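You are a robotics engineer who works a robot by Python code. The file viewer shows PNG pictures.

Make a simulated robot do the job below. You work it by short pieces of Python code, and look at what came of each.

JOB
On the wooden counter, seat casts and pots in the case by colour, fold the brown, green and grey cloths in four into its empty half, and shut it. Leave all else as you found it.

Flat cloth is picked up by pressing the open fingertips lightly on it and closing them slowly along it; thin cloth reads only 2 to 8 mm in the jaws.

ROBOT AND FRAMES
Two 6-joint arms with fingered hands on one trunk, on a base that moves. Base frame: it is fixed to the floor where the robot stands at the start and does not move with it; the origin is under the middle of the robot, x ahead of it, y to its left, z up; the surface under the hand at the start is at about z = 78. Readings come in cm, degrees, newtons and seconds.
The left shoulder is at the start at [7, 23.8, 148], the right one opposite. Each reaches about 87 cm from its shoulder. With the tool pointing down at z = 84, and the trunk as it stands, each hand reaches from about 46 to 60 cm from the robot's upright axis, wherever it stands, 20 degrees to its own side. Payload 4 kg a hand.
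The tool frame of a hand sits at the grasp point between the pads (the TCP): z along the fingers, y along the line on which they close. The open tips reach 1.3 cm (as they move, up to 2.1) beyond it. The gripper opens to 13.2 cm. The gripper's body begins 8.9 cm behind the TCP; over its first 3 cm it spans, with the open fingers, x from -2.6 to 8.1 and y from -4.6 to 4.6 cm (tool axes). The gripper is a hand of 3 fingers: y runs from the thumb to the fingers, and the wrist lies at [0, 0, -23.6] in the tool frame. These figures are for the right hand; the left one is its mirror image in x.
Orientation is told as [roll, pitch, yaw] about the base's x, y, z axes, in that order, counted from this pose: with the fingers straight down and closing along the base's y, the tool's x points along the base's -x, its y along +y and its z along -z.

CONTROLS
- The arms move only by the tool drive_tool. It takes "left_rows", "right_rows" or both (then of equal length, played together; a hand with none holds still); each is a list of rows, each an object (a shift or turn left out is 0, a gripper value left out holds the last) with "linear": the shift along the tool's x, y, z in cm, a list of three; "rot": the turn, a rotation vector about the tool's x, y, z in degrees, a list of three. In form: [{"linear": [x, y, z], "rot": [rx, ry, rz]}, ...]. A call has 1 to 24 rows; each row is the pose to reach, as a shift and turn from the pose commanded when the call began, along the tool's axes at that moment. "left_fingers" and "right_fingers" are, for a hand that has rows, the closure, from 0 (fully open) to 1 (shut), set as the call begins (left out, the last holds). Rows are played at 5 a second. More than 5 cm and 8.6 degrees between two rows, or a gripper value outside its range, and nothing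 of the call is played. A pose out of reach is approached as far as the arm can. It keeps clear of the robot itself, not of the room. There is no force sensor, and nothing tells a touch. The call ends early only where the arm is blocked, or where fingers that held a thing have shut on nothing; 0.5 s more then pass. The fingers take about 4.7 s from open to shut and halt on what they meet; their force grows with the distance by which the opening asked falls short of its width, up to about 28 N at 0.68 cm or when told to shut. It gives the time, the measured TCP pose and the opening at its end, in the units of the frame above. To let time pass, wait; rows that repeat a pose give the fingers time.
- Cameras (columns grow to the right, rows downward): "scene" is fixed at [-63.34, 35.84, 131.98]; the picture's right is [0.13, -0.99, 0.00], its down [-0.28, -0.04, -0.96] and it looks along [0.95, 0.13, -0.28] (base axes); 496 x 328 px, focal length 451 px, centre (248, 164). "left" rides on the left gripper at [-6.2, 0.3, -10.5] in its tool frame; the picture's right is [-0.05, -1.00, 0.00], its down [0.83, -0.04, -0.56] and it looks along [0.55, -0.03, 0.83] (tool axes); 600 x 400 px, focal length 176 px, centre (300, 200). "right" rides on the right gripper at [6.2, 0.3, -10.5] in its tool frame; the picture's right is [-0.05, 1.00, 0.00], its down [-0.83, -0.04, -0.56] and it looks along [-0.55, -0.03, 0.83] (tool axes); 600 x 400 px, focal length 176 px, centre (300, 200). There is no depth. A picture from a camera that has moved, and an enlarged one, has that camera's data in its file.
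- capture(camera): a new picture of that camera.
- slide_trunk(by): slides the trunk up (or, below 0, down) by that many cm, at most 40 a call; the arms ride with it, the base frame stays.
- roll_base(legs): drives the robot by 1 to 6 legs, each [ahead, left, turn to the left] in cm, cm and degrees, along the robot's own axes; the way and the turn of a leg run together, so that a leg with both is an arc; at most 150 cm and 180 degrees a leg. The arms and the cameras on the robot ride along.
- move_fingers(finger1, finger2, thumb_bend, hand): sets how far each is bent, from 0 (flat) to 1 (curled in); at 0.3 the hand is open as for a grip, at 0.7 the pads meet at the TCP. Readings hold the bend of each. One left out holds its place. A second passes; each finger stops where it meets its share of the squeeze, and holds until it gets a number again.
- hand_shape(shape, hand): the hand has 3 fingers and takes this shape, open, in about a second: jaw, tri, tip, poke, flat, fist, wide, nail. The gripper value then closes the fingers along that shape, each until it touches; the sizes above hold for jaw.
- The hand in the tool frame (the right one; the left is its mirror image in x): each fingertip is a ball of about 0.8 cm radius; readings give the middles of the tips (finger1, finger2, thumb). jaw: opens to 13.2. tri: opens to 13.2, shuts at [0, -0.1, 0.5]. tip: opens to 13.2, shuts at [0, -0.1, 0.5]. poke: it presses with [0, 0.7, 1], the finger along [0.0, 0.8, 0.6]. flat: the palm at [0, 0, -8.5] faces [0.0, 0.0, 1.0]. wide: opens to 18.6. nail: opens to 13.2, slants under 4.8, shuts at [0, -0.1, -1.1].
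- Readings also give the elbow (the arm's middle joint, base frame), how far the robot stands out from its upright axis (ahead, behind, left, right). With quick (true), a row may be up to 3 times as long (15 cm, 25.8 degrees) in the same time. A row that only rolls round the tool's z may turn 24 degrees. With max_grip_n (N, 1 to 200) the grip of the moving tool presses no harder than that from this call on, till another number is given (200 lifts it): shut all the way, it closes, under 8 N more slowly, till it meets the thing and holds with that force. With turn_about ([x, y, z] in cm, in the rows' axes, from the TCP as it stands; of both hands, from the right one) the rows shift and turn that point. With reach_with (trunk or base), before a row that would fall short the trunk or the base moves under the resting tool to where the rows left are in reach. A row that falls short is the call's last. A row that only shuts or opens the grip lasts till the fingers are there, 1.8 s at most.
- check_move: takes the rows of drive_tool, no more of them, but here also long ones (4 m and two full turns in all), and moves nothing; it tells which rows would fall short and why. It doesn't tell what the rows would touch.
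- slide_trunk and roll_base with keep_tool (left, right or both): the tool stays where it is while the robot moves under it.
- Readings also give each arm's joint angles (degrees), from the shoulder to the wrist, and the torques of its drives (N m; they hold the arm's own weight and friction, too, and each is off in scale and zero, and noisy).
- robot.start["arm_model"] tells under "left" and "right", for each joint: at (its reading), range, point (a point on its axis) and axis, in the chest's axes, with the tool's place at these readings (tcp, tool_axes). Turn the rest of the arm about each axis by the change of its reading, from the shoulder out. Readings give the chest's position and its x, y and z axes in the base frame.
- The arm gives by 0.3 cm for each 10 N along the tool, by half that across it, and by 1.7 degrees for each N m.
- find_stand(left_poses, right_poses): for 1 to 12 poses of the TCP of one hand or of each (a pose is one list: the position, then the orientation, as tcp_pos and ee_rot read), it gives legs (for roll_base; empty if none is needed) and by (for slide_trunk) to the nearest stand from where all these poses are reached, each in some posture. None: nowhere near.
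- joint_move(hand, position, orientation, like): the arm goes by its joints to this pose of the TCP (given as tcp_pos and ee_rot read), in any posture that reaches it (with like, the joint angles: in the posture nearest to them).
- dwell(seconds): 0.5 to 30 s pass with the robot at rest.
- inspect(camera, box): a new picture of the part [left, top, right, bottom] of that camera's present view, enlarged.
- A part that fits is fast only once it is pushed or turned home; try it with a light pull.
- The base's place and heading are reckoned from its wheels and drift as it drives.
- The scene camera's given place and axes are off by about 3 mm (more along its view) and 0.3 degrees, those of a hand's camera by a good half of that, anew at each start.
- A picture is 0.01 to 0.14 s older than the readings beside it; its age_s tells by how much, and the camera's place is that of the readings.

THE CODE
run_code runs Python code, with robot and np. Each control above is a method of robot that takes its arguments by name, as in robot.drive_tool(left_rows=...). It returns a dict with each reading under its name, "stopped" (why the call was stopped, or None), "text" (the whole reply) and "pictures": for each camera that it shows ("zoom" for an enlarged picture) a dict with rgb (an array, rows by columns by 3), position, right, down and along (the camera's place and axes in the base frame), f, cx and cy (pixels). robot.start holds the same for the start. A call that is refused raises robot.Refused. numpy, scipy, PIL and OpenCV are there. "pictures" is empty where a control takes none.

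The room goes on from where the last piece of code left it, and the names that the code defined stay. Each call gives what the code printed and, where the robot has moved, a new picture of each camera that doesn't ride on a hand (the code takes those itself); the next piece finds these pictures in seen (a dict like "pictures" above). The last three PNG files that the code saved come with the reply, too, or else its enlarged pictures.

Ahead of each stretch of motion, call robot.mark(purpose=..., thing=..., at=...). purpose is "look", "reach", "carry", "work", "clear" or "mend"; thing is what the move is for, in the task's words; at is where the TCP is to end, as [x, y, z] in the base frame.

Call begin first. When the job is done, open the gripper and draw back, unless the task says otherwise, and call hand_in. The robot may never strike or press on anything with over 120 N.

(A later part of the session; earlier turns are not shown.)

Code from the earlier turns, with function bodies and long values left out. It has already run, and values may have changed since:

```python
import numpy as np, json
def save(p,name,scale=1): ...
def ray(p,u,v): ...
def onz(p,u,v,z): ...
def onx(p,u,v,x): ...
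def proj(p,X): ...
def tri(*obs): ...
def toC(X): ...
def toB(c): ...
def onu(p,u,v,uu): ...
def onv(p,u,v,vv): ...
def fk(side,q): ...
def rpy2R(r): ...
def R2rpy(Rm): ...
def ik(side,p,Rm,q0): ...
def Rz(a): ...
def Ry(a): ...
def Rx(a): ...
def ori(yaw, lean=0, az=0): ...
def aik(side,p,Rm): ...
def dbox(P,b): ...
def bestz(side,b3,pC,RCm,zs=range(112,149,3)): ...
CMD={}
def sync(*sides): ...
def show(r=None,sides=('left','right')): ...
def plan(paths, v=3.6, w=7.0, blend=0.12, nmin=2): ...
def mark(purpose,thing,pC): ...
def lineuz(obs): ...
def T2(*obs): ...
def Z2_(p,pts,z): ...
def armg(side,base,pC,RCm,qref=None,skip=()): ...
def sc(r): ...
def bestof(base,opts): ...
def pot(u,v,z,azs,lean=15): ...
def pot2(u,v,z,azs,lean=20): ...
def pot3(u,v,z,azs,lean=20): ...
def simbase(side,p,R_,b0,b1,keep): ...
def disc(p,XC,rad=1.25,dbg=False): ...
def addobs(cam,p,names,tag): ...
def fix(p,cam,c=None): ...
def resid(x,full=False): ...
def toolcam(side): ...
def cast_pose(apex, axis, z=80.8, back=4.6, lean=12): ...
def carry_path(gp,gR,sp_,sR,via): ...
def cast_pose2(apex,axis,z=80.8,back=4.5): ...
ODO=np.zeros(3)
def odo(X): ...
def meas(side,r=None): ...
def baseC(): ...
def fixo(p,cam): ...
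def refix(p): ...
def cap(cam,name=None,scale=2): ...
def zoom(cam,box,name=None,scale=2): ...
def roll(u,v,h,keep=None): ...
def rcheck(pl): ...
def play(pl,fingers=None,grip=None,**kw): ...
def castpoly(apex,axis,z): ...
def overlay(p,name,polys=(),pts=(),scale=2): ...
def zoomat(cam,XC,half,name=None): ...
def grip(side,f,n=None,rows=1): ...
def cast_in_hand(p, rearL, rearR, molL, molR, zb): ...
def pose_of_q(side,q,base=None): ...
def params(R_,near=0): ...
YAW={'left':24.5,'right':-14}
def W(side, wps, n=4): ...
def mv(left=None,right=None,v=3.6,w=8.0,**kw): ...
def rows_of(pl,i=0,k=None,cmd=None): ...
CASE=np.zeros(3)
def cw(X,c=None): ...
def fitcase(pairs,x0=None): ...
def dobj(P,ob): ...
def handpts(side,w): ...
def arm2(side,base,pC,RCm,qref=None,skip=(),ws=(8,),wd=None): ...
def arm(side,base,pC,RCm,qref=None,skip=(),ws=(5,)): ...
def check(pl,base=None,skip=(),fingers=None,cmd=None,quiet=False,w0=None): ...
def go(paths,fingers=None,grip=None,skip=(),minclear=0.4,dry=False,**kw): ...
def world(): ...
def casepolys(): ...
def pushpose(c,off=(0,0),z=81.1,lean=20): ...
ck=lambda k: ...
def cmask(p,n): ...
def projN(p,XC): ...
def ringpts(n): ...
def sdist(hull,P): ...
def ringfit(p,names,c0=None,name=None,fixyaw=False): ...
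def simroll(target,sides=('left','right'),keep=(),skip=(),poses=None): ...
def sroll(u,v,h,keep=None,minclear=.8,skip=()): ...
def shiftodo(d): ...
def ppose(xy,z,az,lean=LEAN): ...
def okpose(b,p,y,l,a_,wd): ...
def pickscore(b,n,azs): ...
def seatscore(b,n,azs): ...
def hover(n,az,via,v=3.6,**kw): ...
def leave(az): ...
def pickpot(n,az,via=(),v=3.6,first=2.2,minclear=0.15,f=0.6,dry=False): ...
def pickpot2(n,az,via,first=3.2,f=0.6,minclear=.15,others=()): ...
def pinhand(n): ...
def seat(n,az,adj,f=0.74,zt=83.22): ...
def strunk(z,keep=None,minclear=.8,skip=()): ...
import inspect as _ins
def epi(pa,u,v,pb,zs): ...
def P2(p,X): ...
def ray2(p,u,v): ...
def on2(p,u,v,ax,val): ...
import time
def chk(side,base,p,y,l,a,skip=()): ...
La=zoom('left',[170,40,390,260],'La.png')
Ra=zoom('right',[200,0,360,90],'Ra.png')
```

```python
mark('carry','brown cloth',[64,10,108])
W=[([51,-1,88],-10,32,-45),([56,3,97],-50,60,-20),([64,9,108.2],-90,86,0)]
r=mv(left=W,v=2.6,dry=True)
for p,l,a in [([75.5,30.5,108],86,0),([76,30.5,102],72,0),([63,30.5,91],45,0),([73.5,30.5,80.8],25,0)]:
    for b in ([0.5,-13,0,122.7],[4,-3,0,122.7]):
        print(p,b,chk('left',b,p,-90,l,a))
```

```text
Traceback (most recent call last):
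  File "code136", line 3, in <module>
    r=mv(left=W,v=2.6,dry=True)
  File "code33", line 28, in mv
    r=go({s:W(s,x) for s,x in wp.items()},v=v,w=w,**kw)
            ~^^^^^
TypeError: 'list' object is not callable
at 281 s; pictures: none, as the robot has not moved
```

```python
import gc,dis,types
print([ (f.__code__.co_filename,f.__name__) for f in gc.get_objects() if isinstance(f,types.FunctionType) and f.__name__=='W'])
dis.dis(mv)
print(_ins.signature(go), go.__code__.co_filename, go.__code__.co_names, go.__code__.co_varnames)
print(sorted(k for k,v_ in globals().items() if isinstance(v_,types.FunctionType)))
```

```text
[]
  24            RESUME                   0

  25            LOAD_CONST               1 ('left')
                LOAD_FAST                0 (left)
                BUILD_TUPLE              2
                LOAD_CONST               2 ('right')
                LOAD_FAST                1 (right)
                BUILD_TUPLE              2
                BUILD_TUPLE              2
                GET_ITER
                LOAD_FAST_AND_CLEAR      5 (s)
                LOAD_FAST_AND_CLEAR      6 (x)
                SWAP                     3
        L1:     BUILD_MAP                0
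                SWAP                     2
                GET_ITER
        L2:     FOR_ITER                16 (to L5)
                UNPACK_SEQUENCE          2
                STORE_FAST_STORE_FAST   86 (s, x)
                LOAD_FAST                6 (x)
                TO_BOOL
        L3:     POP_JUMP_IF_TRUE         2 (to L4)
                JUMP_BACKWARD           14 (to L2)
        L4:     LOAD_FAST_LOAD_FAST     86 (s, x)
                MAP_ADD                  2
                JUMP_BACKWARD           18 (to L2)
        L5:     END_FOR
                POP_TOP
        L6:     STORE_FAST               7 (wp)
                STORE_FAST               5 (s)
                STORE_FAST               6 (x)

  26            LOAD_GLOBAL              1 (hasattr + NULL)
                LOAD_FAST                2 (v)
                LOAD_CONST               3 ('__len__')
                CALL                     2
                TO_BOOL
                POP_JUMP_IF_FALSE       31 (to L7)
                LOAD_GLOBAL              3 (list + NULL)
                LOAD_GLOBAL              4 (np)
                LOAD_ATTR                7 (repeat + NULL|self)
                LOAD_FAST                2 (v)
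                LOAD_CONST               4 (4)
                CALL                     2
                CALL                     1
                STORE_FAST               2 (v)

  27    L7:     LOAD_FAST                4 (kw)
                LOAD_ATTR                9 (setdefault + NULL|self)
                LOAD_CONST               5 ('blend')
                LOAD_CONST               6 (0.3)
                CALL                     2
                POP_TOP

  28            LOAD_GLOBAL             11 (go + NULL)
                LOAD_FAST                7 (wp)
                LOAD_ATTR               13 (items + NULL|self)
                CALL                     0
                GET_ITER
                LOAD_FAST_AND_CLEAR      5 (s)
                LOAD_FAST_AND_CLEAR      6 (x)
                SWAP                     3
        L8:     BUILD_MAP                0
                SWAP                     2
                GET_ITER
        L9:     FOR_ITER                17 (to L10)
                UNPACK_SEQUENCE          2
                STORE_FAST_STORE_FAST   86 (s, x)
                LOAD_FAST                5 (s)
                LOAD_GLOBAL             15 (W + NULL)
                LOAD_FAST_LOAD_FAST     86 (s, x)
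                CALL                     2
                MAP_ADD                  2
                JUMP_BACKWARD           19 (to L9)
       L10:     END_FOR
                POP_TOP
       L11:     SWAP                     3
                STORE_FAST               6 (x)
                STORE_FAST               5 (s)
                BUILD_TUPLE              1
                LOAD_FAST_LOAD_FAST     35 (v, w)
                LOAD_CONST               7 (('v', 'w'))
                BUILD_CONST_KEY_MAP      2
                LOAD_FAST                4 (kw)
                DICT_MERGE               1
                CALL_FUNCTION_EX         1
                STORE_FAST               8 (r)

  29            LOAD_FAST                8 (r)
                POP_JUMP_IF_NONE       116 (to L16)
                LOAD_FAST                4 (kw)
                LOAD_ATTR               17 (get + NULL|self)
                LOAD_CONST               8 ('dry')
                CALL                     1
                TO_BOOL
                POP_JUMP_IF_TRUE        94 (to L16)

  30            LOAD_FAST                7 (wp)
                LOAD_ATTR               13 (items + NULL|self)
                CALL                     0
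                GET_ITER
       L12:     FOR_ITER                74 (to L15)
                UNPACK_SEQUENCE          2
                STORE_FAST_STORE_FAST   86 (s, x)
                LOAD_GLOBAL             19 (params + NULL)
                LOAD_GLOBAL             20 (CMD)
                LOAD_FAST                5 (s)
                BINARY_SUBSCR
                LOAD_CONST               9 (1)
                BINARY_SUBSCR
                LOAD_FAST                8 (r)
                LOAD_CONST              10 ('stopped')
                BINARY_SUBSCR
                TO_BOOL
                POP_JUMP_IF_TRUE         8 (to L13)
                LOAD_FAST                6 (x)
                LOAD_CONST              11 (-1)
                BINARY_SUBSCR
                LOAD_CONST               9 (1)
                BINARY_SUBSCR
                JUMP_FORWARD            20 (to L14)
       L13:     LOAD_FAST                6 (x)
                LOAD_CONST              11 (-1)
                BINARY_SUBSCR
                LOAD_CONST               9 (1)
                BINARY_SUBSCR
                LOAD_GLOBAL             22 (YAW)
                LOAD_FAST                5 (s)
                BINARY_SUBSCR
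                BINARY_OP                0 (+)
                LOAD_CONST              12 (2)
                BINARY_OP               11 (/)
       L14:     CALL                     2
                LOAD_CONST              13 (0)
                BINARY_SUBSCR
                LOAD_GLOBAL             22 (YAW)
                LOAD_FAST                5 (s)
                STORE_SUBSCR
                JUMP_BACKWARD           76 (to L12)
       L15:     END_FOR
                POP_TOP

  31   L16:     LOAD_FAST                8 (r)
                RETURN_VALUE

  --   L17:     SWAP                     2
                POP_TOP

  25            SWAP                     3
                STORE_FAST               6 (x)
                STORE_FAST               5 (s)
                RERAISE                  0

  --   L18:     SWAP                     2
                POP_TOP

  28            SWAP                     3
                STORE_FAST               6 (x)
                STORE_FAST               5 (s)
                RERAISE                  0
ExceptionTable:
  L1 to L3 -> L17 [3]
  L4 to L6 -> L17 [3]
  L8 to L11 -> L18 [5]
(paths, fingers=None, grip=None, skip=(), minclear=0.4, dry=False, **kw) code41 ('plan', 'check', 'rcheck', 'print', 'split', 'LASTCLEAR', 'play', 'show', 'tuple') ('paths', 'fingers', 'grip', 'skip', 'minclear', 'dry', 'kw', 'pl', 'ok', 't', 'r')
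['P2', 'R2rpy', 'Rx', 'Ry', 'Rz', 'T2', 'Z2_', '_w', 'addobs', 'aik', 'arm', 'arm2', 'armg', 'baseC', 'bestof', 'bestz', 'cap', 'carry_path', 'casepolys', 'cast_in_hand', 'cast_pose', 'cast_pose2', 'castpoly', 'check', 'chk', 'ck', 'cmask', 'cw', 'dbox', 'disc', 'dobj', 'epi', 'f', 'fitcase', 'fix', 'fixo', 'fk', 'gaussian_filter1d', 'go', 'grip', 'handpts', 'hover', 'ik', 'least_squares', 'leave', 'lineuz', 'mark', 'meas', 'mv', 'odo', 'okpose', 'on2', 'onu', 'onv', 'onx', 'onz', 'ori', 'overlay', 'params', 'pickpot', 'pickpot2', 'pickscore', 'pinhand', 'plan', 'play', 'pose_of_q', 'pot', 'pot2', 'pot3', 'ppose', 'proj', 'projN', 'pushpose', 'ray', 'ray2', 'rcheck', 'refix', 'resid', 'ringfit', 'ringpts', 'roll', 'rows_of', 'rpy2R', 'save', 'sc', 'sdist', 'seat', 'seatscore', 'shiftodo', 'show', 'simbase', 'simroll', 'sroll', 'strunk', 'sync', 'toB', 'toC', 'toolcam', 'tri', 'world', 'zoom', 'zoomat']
at 281 s; pictures: none, as the robot has not moved
```

```python
print(CMD['left'], meas('left'), YAW, params(CMD['left'][1],YAW['left']))
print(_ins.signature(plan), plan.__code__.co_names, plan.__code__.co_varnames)
import io
s_=io.StringIO(); dis.dis(plan,file=s_); t_=s_.getvalue().splitlines()
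print('\n'.join(' '.join(l.split()) for l in t_[:150] if l.strip()))
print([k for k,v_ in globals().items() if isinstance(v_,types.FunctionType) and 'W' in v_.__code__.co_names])
```

```text
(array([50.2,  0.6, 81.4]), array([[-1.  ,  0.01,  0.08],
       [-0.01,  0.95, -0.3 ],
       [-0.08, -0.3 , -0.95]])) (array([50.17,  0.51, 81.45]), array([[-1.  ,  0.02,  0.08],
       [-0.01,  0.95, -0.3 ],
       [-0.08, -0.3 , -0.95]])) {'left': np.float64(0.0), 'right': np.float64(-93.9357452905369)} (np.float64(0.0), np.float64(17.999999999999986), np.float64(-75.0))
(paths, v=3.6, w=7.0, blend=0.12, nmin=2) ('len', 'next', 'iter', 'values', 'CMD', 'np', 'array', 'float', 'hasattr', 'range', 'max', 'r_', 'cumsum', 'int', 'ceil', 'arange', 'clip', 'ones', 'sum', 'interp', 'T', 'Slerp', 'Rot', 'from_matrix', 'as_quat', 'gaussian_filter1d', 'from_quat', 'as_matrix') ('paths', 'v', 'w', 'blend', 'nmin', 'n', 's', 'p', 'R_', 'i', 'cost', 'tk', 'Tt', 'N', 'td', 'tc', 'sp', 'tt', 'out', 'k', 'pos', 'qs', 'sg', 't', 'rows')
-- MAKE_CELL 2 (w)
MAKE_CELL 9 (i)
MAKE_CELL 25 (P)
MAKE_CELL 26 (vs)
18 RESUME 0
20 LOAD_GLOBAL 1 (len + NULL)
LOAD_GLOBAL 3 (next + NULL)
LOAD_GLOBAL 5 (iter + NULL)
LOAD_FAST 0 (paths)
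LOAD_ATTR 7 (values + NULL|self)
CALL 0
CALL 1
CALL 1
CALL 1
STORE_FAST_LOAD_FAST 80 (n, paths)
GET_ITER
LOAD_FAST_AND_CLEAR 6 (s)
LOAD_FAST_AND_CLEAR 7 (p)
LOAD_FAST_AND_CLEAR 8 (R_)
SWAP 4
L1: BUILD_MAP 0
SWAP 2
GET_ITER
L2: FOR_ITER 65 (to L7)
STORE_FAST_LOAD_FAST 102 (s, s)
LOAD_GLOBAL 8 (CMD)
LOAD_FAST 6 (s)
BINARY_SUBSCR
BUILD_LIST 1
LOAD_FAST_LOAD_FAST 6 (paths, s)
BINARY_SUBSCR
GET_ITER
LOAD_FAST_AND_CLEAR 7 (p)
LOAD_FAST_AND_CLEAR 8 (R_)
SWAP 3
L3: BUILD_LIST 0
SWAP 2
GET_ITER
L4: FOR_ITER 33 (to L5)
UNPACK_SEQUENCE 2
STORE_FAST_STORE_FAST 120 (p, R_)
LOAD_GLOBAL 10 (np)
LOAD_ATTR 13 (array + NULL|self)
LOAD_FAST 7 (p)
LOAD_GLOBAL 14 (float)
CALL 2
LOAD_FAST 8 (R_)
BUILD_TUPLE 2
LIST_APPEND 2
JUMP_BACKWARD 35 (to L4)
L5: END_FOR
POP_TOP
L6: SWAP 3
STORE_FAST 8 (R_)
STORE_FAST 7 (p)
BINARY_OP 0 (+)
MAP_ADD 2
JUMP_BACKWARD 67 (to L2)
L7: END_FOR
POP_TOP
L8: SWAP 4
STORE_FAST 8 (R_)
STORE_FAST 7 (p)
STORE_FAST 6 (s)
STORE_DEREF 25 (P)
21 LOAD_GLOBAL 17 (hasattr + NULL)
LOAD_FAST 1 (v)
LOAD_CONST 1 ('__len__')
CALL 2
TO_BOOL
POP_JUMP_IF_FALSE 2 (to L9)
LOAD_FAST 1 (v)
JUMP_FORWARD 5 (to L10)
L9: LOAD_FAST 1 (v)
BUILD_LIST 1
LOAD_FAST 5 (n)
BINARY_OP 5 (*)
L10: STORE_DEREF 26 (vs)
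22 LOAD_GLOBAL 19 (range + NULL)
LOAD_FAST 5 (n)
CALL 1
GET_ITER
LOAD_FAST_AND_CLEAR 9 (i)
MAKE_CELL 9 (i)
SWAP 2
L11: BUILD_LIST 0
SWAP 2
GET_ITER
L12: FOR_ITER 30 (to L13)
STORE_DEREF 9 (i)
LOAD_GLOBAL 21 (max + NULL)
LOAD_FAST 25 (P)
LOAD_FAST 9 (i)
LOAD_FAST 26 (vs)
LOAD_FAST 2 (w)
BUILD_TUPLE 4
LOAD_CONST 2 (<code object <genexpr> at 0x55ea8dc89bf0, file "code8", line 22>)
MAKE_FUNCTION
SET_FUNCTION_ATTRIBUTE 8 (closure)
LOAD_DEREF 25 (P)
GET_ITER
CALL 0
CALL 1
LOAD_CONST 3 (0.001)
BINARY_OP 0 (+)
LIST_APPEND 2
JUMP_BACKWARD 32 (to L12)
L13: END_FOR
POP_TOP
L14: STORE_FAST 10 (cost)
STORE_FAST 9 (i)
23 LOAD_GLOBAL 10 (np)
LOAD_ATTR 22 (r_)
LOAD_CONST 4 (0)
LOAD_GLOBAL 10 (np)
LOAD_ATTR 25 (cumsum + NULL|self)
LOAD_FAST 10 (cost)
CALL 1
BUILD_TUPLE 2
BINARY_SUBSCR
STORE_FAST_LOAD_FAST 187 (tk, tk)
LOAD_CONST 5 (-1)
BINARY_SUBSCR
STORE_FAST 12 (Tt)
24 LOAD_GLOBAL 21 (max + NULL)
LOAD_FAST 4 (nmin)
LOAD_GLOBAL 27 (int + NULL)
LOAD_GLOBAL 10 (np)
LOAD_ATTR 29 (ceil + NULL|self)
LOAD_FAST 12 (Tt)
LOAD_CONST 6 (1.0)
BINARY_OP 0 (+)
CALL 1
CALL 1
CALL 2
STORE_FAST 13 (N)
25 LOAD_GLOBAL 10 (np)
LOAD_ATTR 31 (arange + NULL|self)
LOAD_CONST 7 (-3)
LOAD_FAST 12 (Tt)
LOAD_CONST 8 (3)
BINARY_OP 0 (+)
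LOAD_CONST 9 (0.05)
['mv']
at 281 s; pictures: none, as the robot has not moved
```

```python
def W(s,wps):
    p0=np.array(CMD[s][0],float); y0,l0,a0=params(CMD[s][1],YAW[s])
    L0=l0*np.array([np.cos(np.radians(a0)),np.sin(np.radians(a0))]); out=[]
    for p,y,l,a in wps:
        p=np.array(p,float); L=l*np.array([np.cos(np.radians(a)),np.sin(np.radians(a))])
        for t in (0.25,0.5,0.75,1.0):
            Lt=L0+(L-L0)*t
            out.append((p0+(p-p0)*t, ori(y0+(y-y0)*t,np.hypot(*Lt),np.degrees(np.arctan2(Lt[1],Lt[0])))))
        p0,y0,L0=p,y,L
    return out
KEEP={k:v_ for k,v_ in globals().items() if isinstance(v_,types.FunctionType)}
wp=[([51,-1,88],-10,32,-45),([56,3,97],-50,60,-20),([64,9,108.2],-90,86,0)]
r=mv(left=wp,v=2.6,dry=True)
for p,l,a in [([75.5,30.5,108],86,0),([76,30.5,102],72,0),([63,30.5,91],45,0),([73.5,30.5,80.8],25,0)]:
    for b in ([0.5,-13,0,122.7],[4,-3,0,122.7]):
        print(p,b,chk('left',b,p,-90,l,a))
```

```text
left 19 rows; [('led', 1.98, 'palm', 19), ('shelf', 2.25, 'f2', 19), ('counter', 2.43, 'f0', 1)] margin (1.4, 4, array([   8.,   -8.,    0.,  118.,   14., -102.,   84.])) dq 8 end [  8.  -6.   0. 123.  -2. -45.  -4.]
[75.5, 30.5, 108] [0.5, -13, 0, 122.7] (array([ 26.,  32.,   0.,  86.,  36., -27.,  -5.]), 55.3, 1.35, ('led', 'wrist'))
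[75.5, 30.5, 108] [4, -3, 0, 122.7] (array([ 19.,  21.,   0., 103.,  14., -36.,   8.]), 41.0, 1.35, ('led', 'wrist'))
[76, 30.5, 102] [0.5, -13, 0, 122.7] (array([ 29.,  30.,   0.,  81.,  35., -40.,  -7.]), 53.1, 1.77, ('led', 'wrist'))
[76, 30.5, 102] [4, -3, 0, 122.7] (array([ 22.,  19.,   0.,  99.,  16., -48.,   4.]), 42.2, 1.77, ('led', 'wrist'))
[63, 30.5, 91] [0.5, -13, 0, 122.7] (array([ 13.,  40.,   0.,  98.,  38., -64.,   6.]), 46.1, 3.63, ('cfront', 'th0'))
[63, 30.5, 91] [4, -3, 0, 122.7] (array([  8.,  27.,   0., 114.,  22., -75.,  11.]), 30.3, 3.63, ('cfront', 'th0'))
[73.5, 30.5, 80.8] [0.5, -13, 0, 122.7] (array([ 55.,  19.,   0.,  29.,  19., -61., -19.]), 6.9, -0.27, ('cfloor', 'th0'))
[73.5, 30.5, 80.8] [4, -3, 0, 122.7] (array([ 37.,  12.,   0.,  63.,  12., -75.,  -5.]), 34.6, -0.27, ('cfloor', 'th0'))
at 281 s; pictures: scene
```

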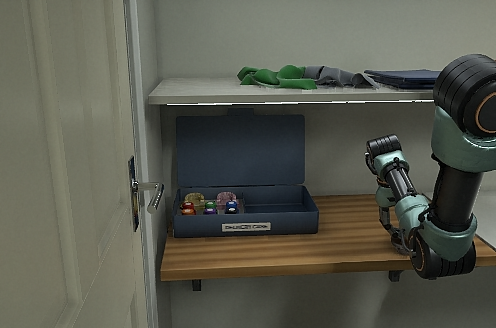

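```python
r=mv(left=wp,v=2.6)
time.sleep(1.5)
La=cap('left','La.png'); Sa=zoom('scene',[270,110,430,260],'Sa.png'); Ra=cap('right','Ra.png')
```

```text
left 19 rows; [('led', 1.98, 'palm', 19), ('shelf', 2.25, 'f2', 19), ('counter', 2.43, 'f0', 1)] margin (1.4, 4, array([   8.,   -8.,    0.,  118.,   14., -102.,   84.])) dq 8 end [  8.  -6.   0. 123.  -2. -45.  -4.]
t 285.5 stopped None base [  0.5 -12.9   0.1 122.7]
  left [ 63.95   8.93 108.22] z [ 1.   -0.   -0.07] y [ 0.07 -0.    1.  ] w 0.0 q [7.5, -6.4, 0.0, 123.6, -1.5, -44.9, -5.3] err [-0.05 -0.07  0.02]
at 288 s; pictures: scene, La.png, Sa.png, Ra.png
```

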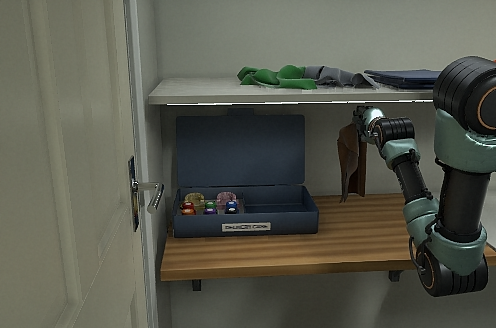

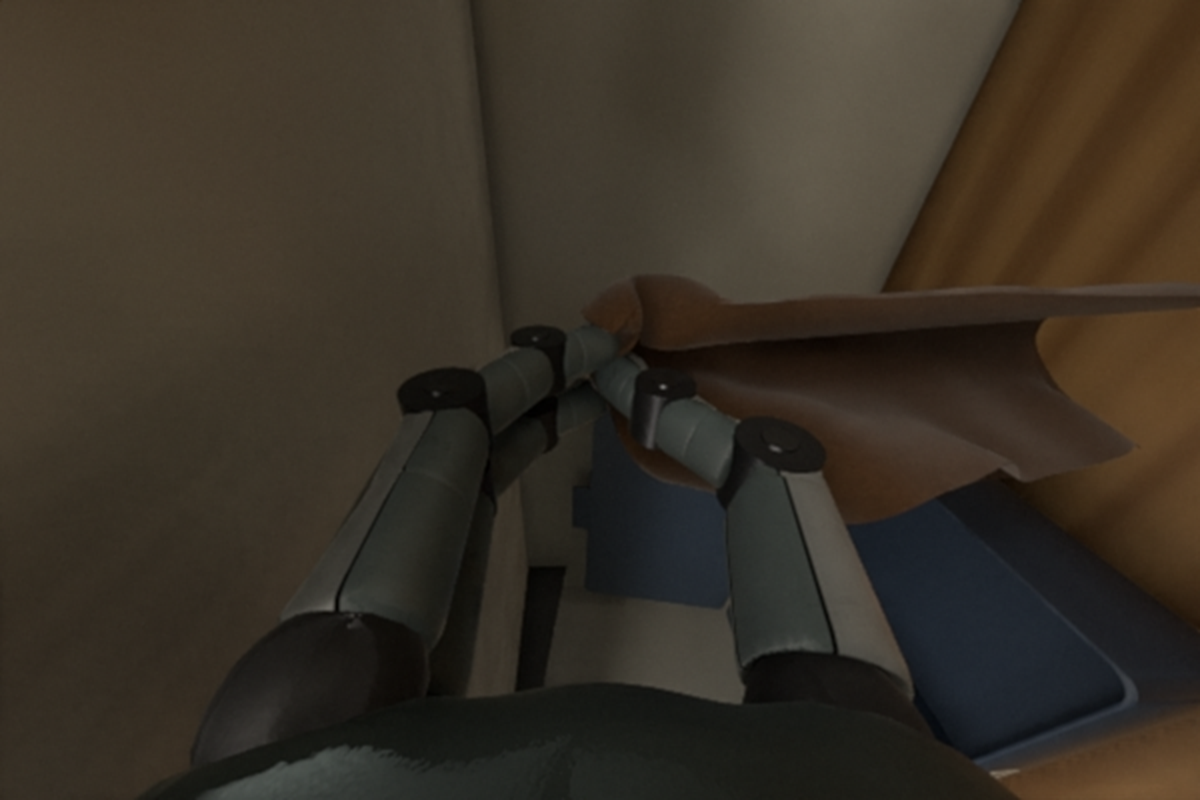

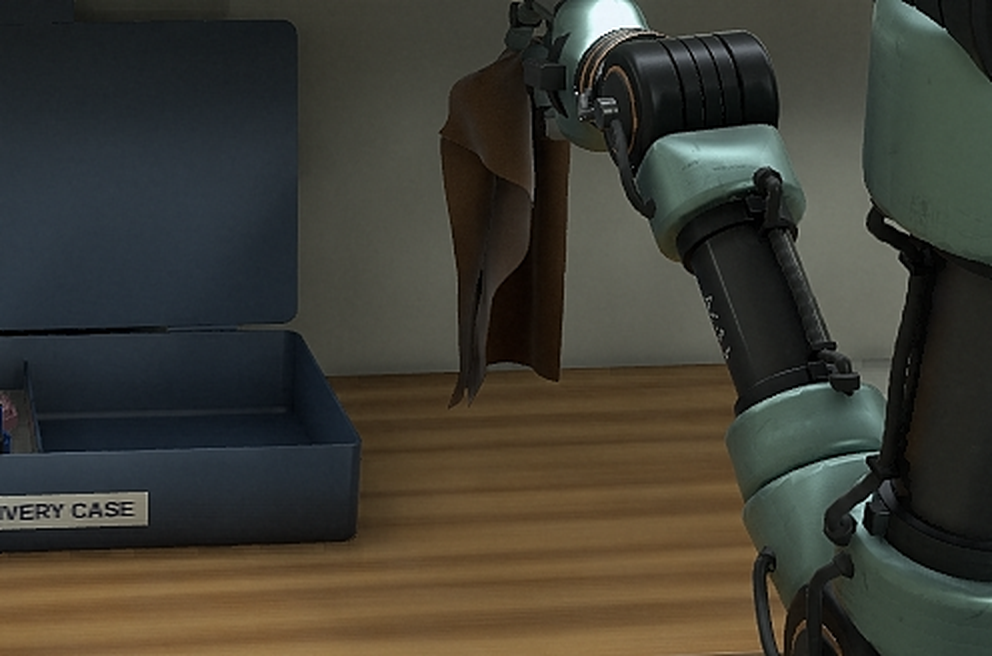

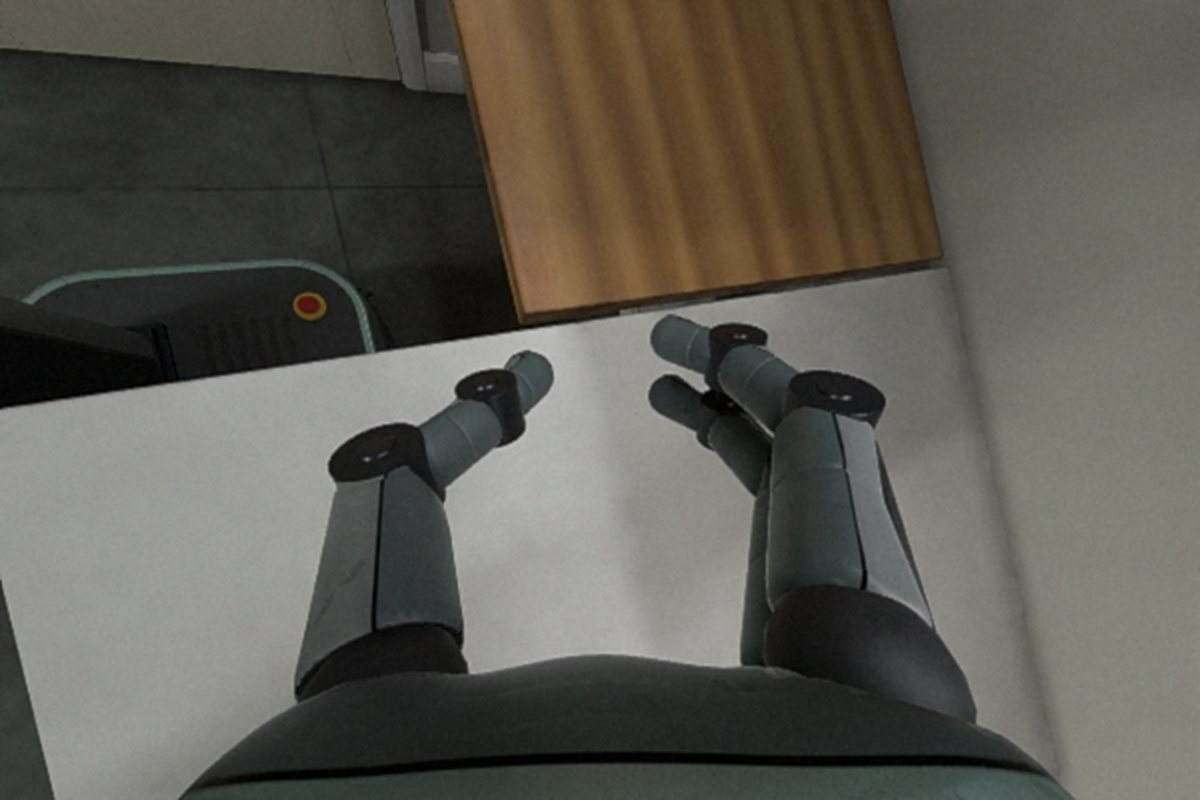

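```python
Sa=zoom('scene',[325,160,380,210],'Sa.png'); La=zoom('left',[420,110,600,270],'La.png'); Sb=zoom('scene',[320,105,390,175],'Sb.png')
```

```text
at 288 s; pictures: Sa.png, La.png, Sb.png
```

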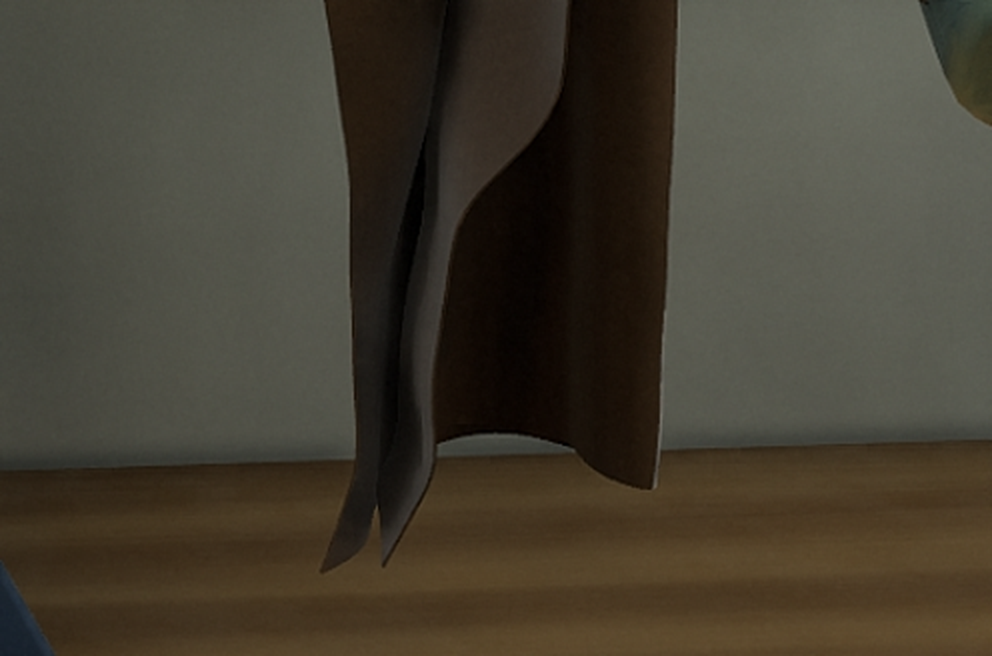

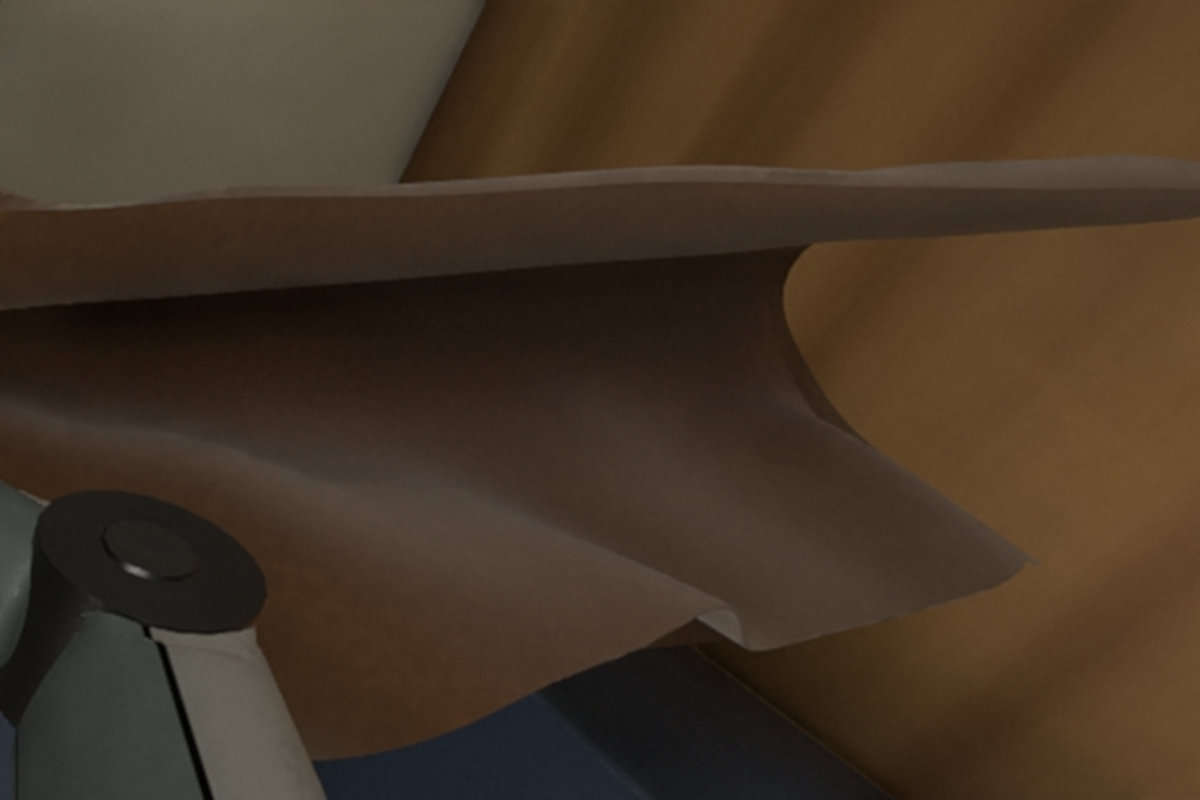

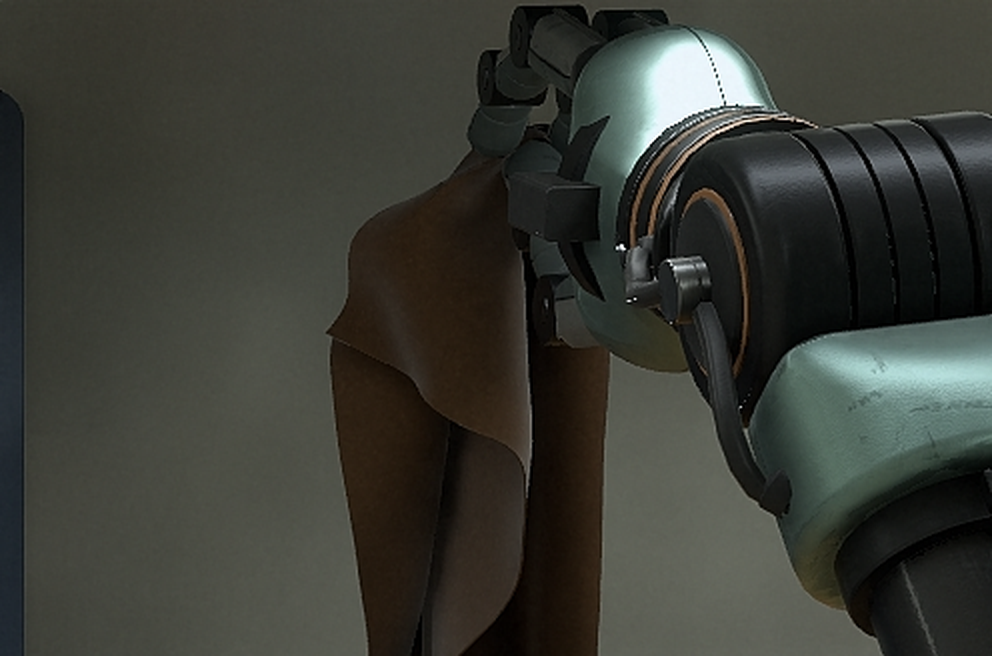

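```python
mark('carry','brown cloth',[76,30.5,103.5])
r=mv(left=[([70,22,108.3],-90,86,0),([74.5,31.5,108.0],-90,86,0),([75.5,31,104.3],-90,77,0)],v=2.2)
time.sleep(1.5)
La=cap('left','La.png'); Sa=zoom('scene',[220,110,340,240],'Sa.png')
```

```text
left 15 rows; [('led', 1.21, 'wrist', 10), ('shelf', 1.56, 'wrist', 9)] margin (10.0, 1, array([  8.,  -4.,   0., 123.,  -1., -45.,  -3.])) dq 6 end [ 27.  32.   0.  84.  36. -35.  -6.]
t 292.2 stopped None base [  0.6 -12.8   0.1 122.7]
  left [ 75.52  30.97 104.35] z [ 0.97  0.   -0.22] y [0.22 0.   0.97] w 0.0 q [27.0, 32.0, 0.0, 85.2, 35.5, -35.8, -4.4] err [ 0.02 -0.03  0.05]
at 292 s; pictures: scene, La.png, Sa.png
```

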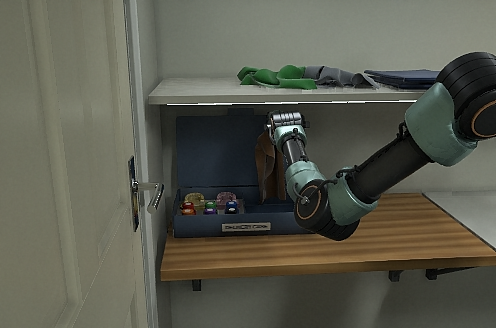

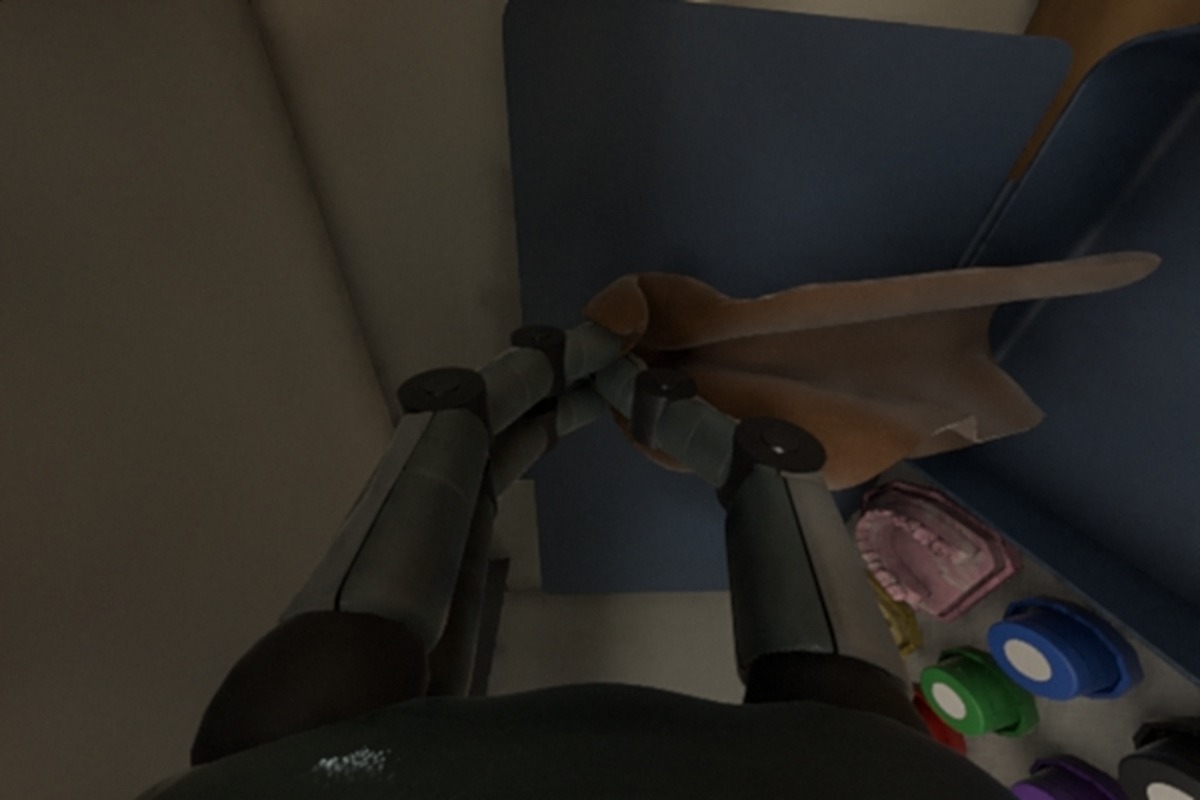

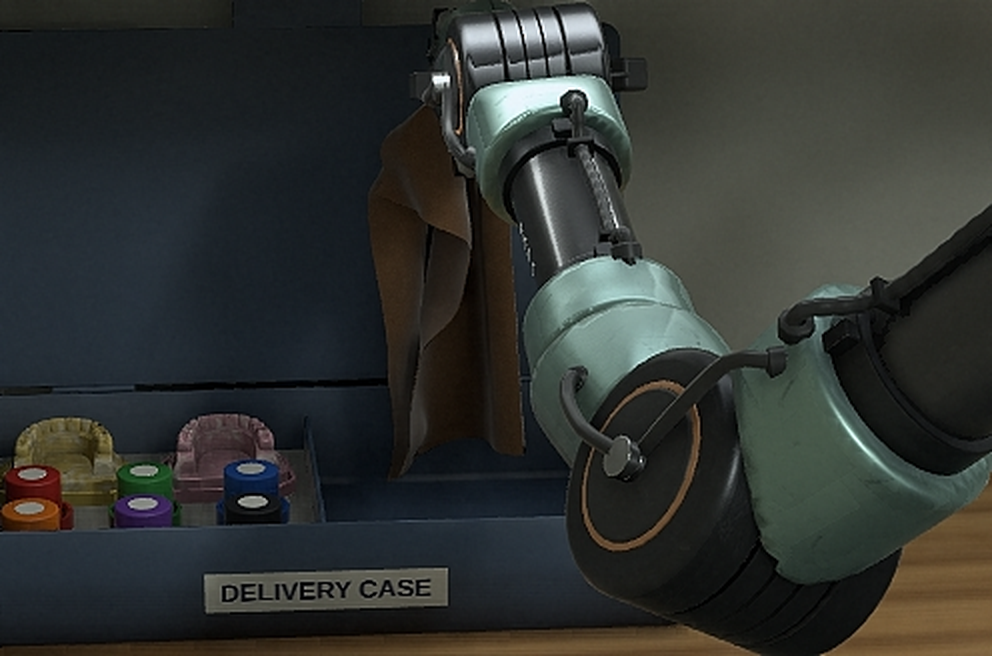

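```python
print(T2((La,1044,416),(Sa,398,477)), T2((La,1160,260),(Sa,520,456)), T2((La,990,320),(Sa,465,437)))
overlay(La,'Lo.png',polys=casepolys())
print(ODO, CASE)
```

```text
(array([74.76, 34.68, 80.45]), [0.03, 0.03]) (array([75.11, 27.04, 81.4 ]), [0.05, 0.05]) (array([78.55, 30.47, 81.67]), [0.48, 0.48])
[ 0.31 -0.24  0.  ] [-0.42 -0.4  -0.8 ]
at 292 s; pictures: Lo.png
```

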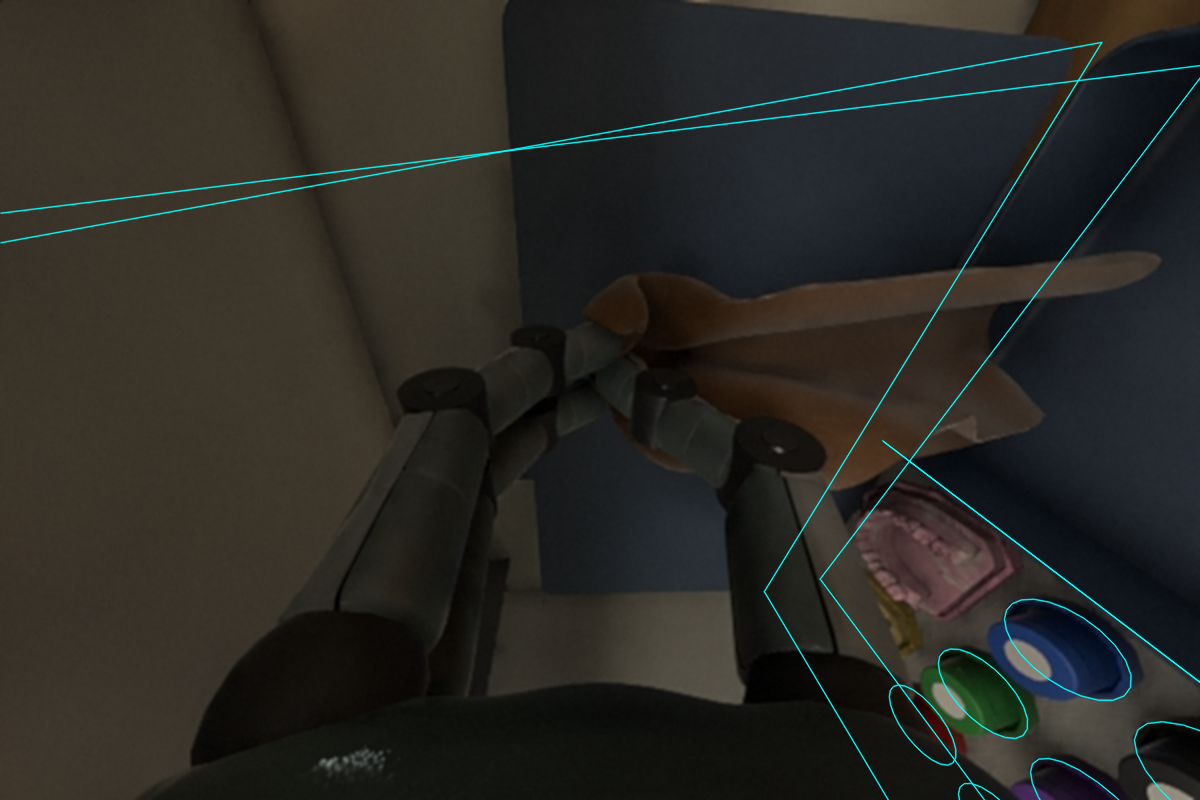

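```python
mark('work','brown cloth',[63,31,90.5])
r=mv(left=[([75,31,102.2],-90,72,0),([70,31,99.3],-90,65,0),([65.5,31,94.8],-90,53,0),([63,31,90.8],-90,43,0)],v=1.4)
La=cap('left','La.png'); Sa=zoom('scene',[220,110,340,240],'Sa.png')
```

```text
left 15 rows; [('led', 1.4, 'wrist', 1), ('shelf', 1.8, 'wrist', 1)] margin (46.2, 11, array([ 14.,  41.,   0.,  98.,  38., -58.,   6.])) dq 4 end [ 14.  40.   0.  97.  38. -66.   5.]
t 296.0 stopped None base [  0.6 -12.8   0.1 122.7]
  left [63.   31.02 90.87] z [ 0.68  0.   -0.73] y [ 0.73 -0.    0.68] w 0.0 q [14.3, 40.1, 0.0, 97.3, 37.8, -67.0, 4.8] err [-0.    0.02  0.07]
at 296 s; pictures: scene, La.png, Sa.png
```

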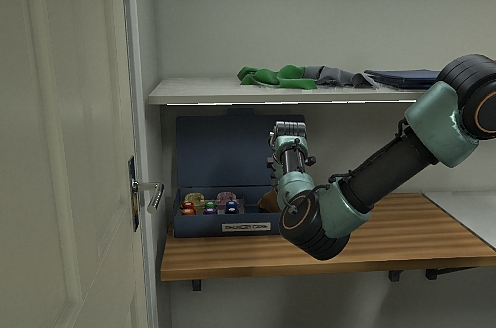

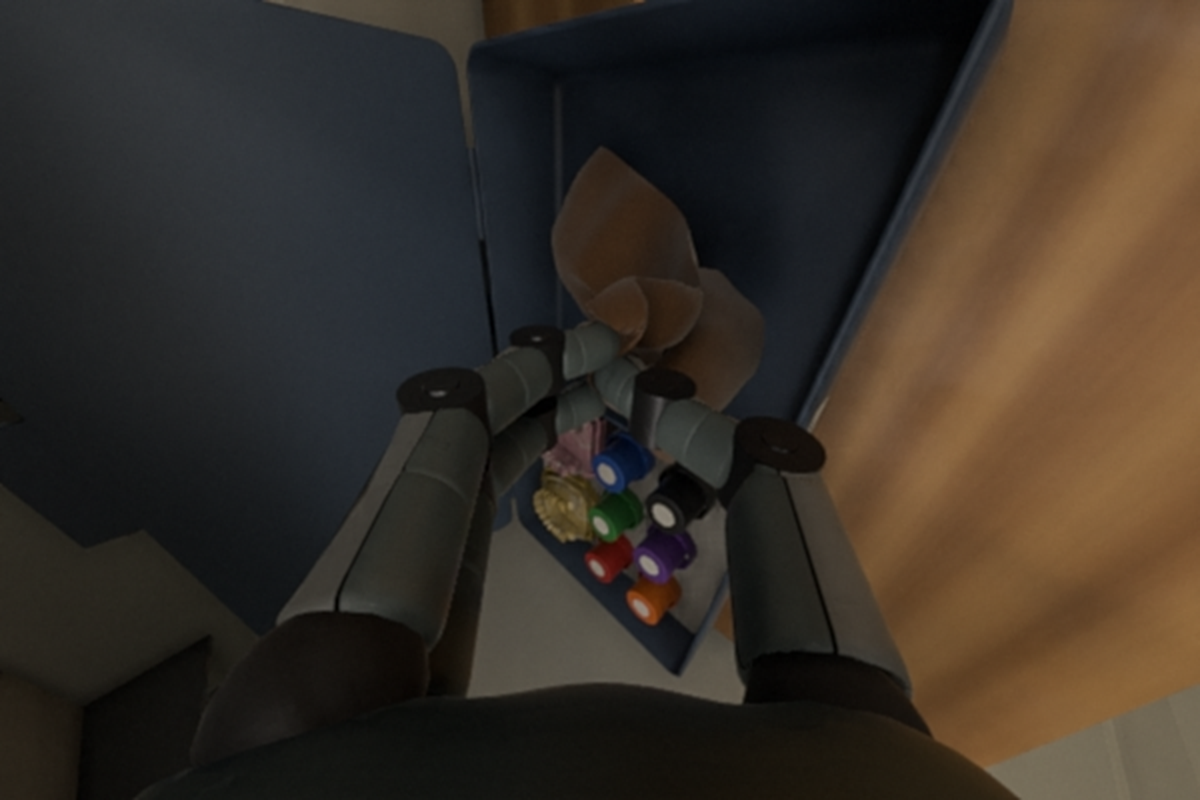

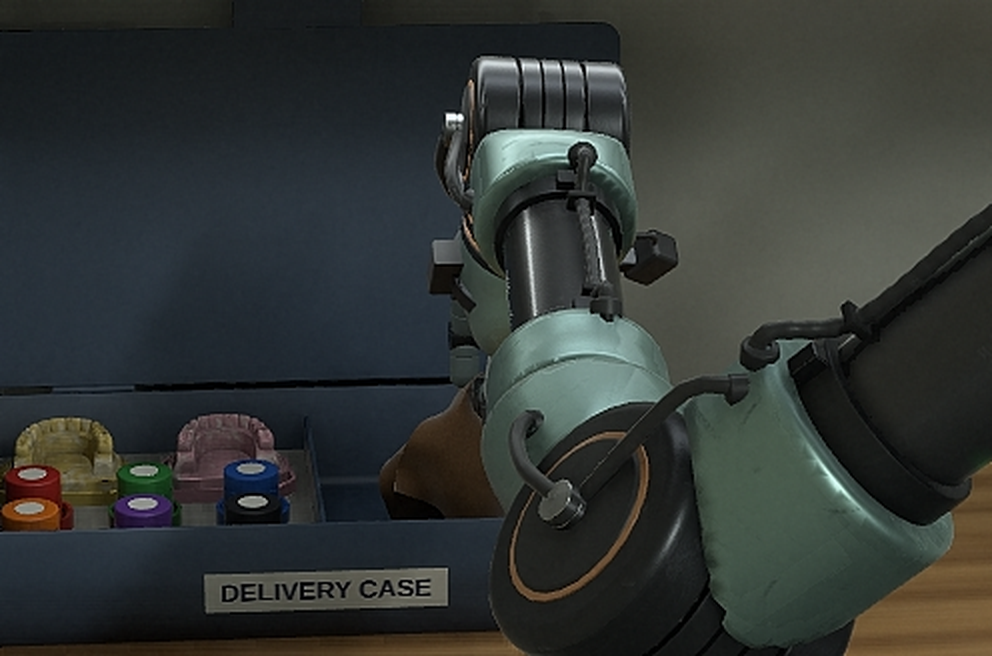

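```python
mark('mend','brown cloth',[37.5,11,96])
r=mv(left=[([68,31,98],-90,62,0),([69,29,107.8],-90,85,0),([62,12,108],-90,85,0)],v=3.0)
if r: r=sroll(-12,-13,0)
if r: r=mv(left=[([38,11,105],-90,55,0),([37,11,95],-90,42,0)],v=2.6)
La=cap('left','La.png')
```

```text
left 14 rows; [('led', 1.95, 'palm', 14), ('shelf', 2.24, 'wrist', 6)] margin (16.8, 14, array([  5.,   4.,   0., 127.,   1., -47.,   4.])) dq 8 end [  5.   4.   0. 127.   1. -47.   4.]
t 299.3 stopped None base [  0.5 -12.9   0.1 122.7]
  left [ 61.94  11.99 108.08] z [ 1.    0.   -0.09] y [ 0.09 -0.    1.  ] w 0.0 q [4.7, 4.1, 0.0, 127.8, 1.1, -47.4, 3.2] err [-0.06 -0.01  0.08]
base move left [('led', 1.95, 'palm', np.float64(0.0)), ('shelf', 2.35, 'palm', np.float64(0.0)), ('cloths2', 4.36, 'f2', np.float64(0.0))] margin 16.9 end [ 49.49  11.83 108.  ]
base move right [('table', 8.4, 'th0', np.float64(0.0)), ('counter', 10.28, 'th0', np.float64(0.0)), ('shelf', 13.68, 'wrist', np.float64(0.0))] margin 9.7 end [ 29.46 -27.94  89.  ]
t 301.5 stopped None base [-11.8 -13.    0.  122.7]
  left [ 49.66  11.73 108.06] z [ 1.   -0.   -0.09] y [ 0.09 -0.    1.  ] w 0.0 q [4.8, 3.9, 0.0, 127.7, 1.1, -47.3, 3.1] err [0. 0. 0.]
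  right [ 29.71 -27.99  88.98] z [ 0.4   0.53 -0.75] y [ 0.92 -0.18  0.36] w 3.45 q [-10.2, 18.6, 0.0, 134.6, 45.9, -87.0, 25.7] err [0. 0. 0.]
left 10 rows; [] margin (-1.7, 5, array([  7.,   4.,   0., 146.,   2., -95.,   3.])) dq 12 end [  0.   2.   0. 139.   2. -97.   2.]
NOT RUN: left hand would fall short: row 5, 6 (row 5: joint 3 at its end (1 is at the shoulder); short by 1.9 cm and 4.0 degrees; another posture of the arm reaches the last pose; with reach_with the robot looks for a place from which the rows are in reach)
at 303 s; pictures: scene, La.png
```

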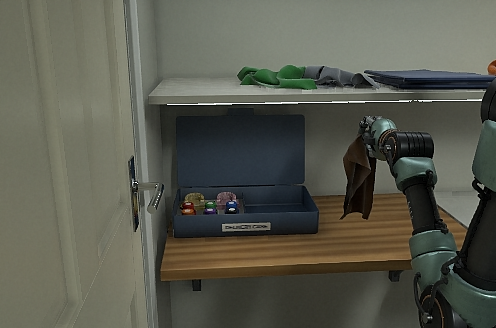

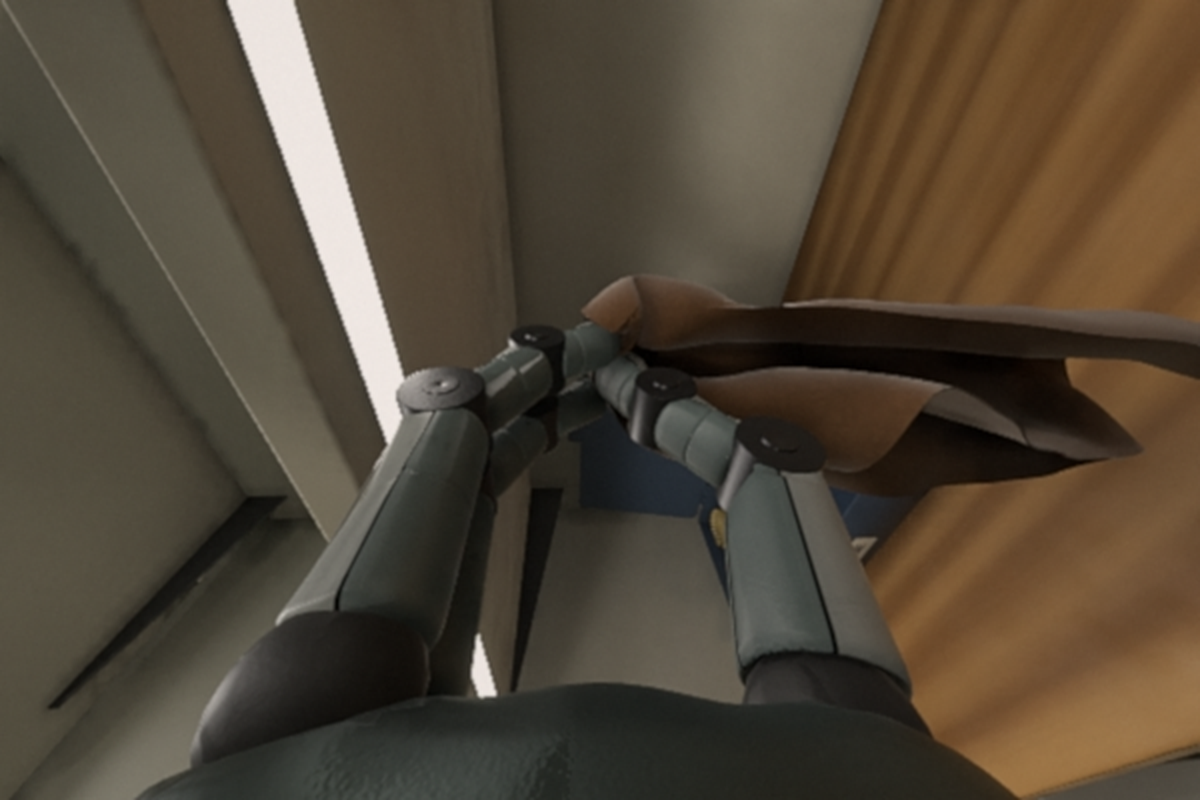

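```python
Sa=zoom('scene',[300,110,420,230],'Sa.png'); La=zoom('left',[280,100,600,290],'La.png')
```

```text
at 307 s; pictures: Sa.png, La.png
```

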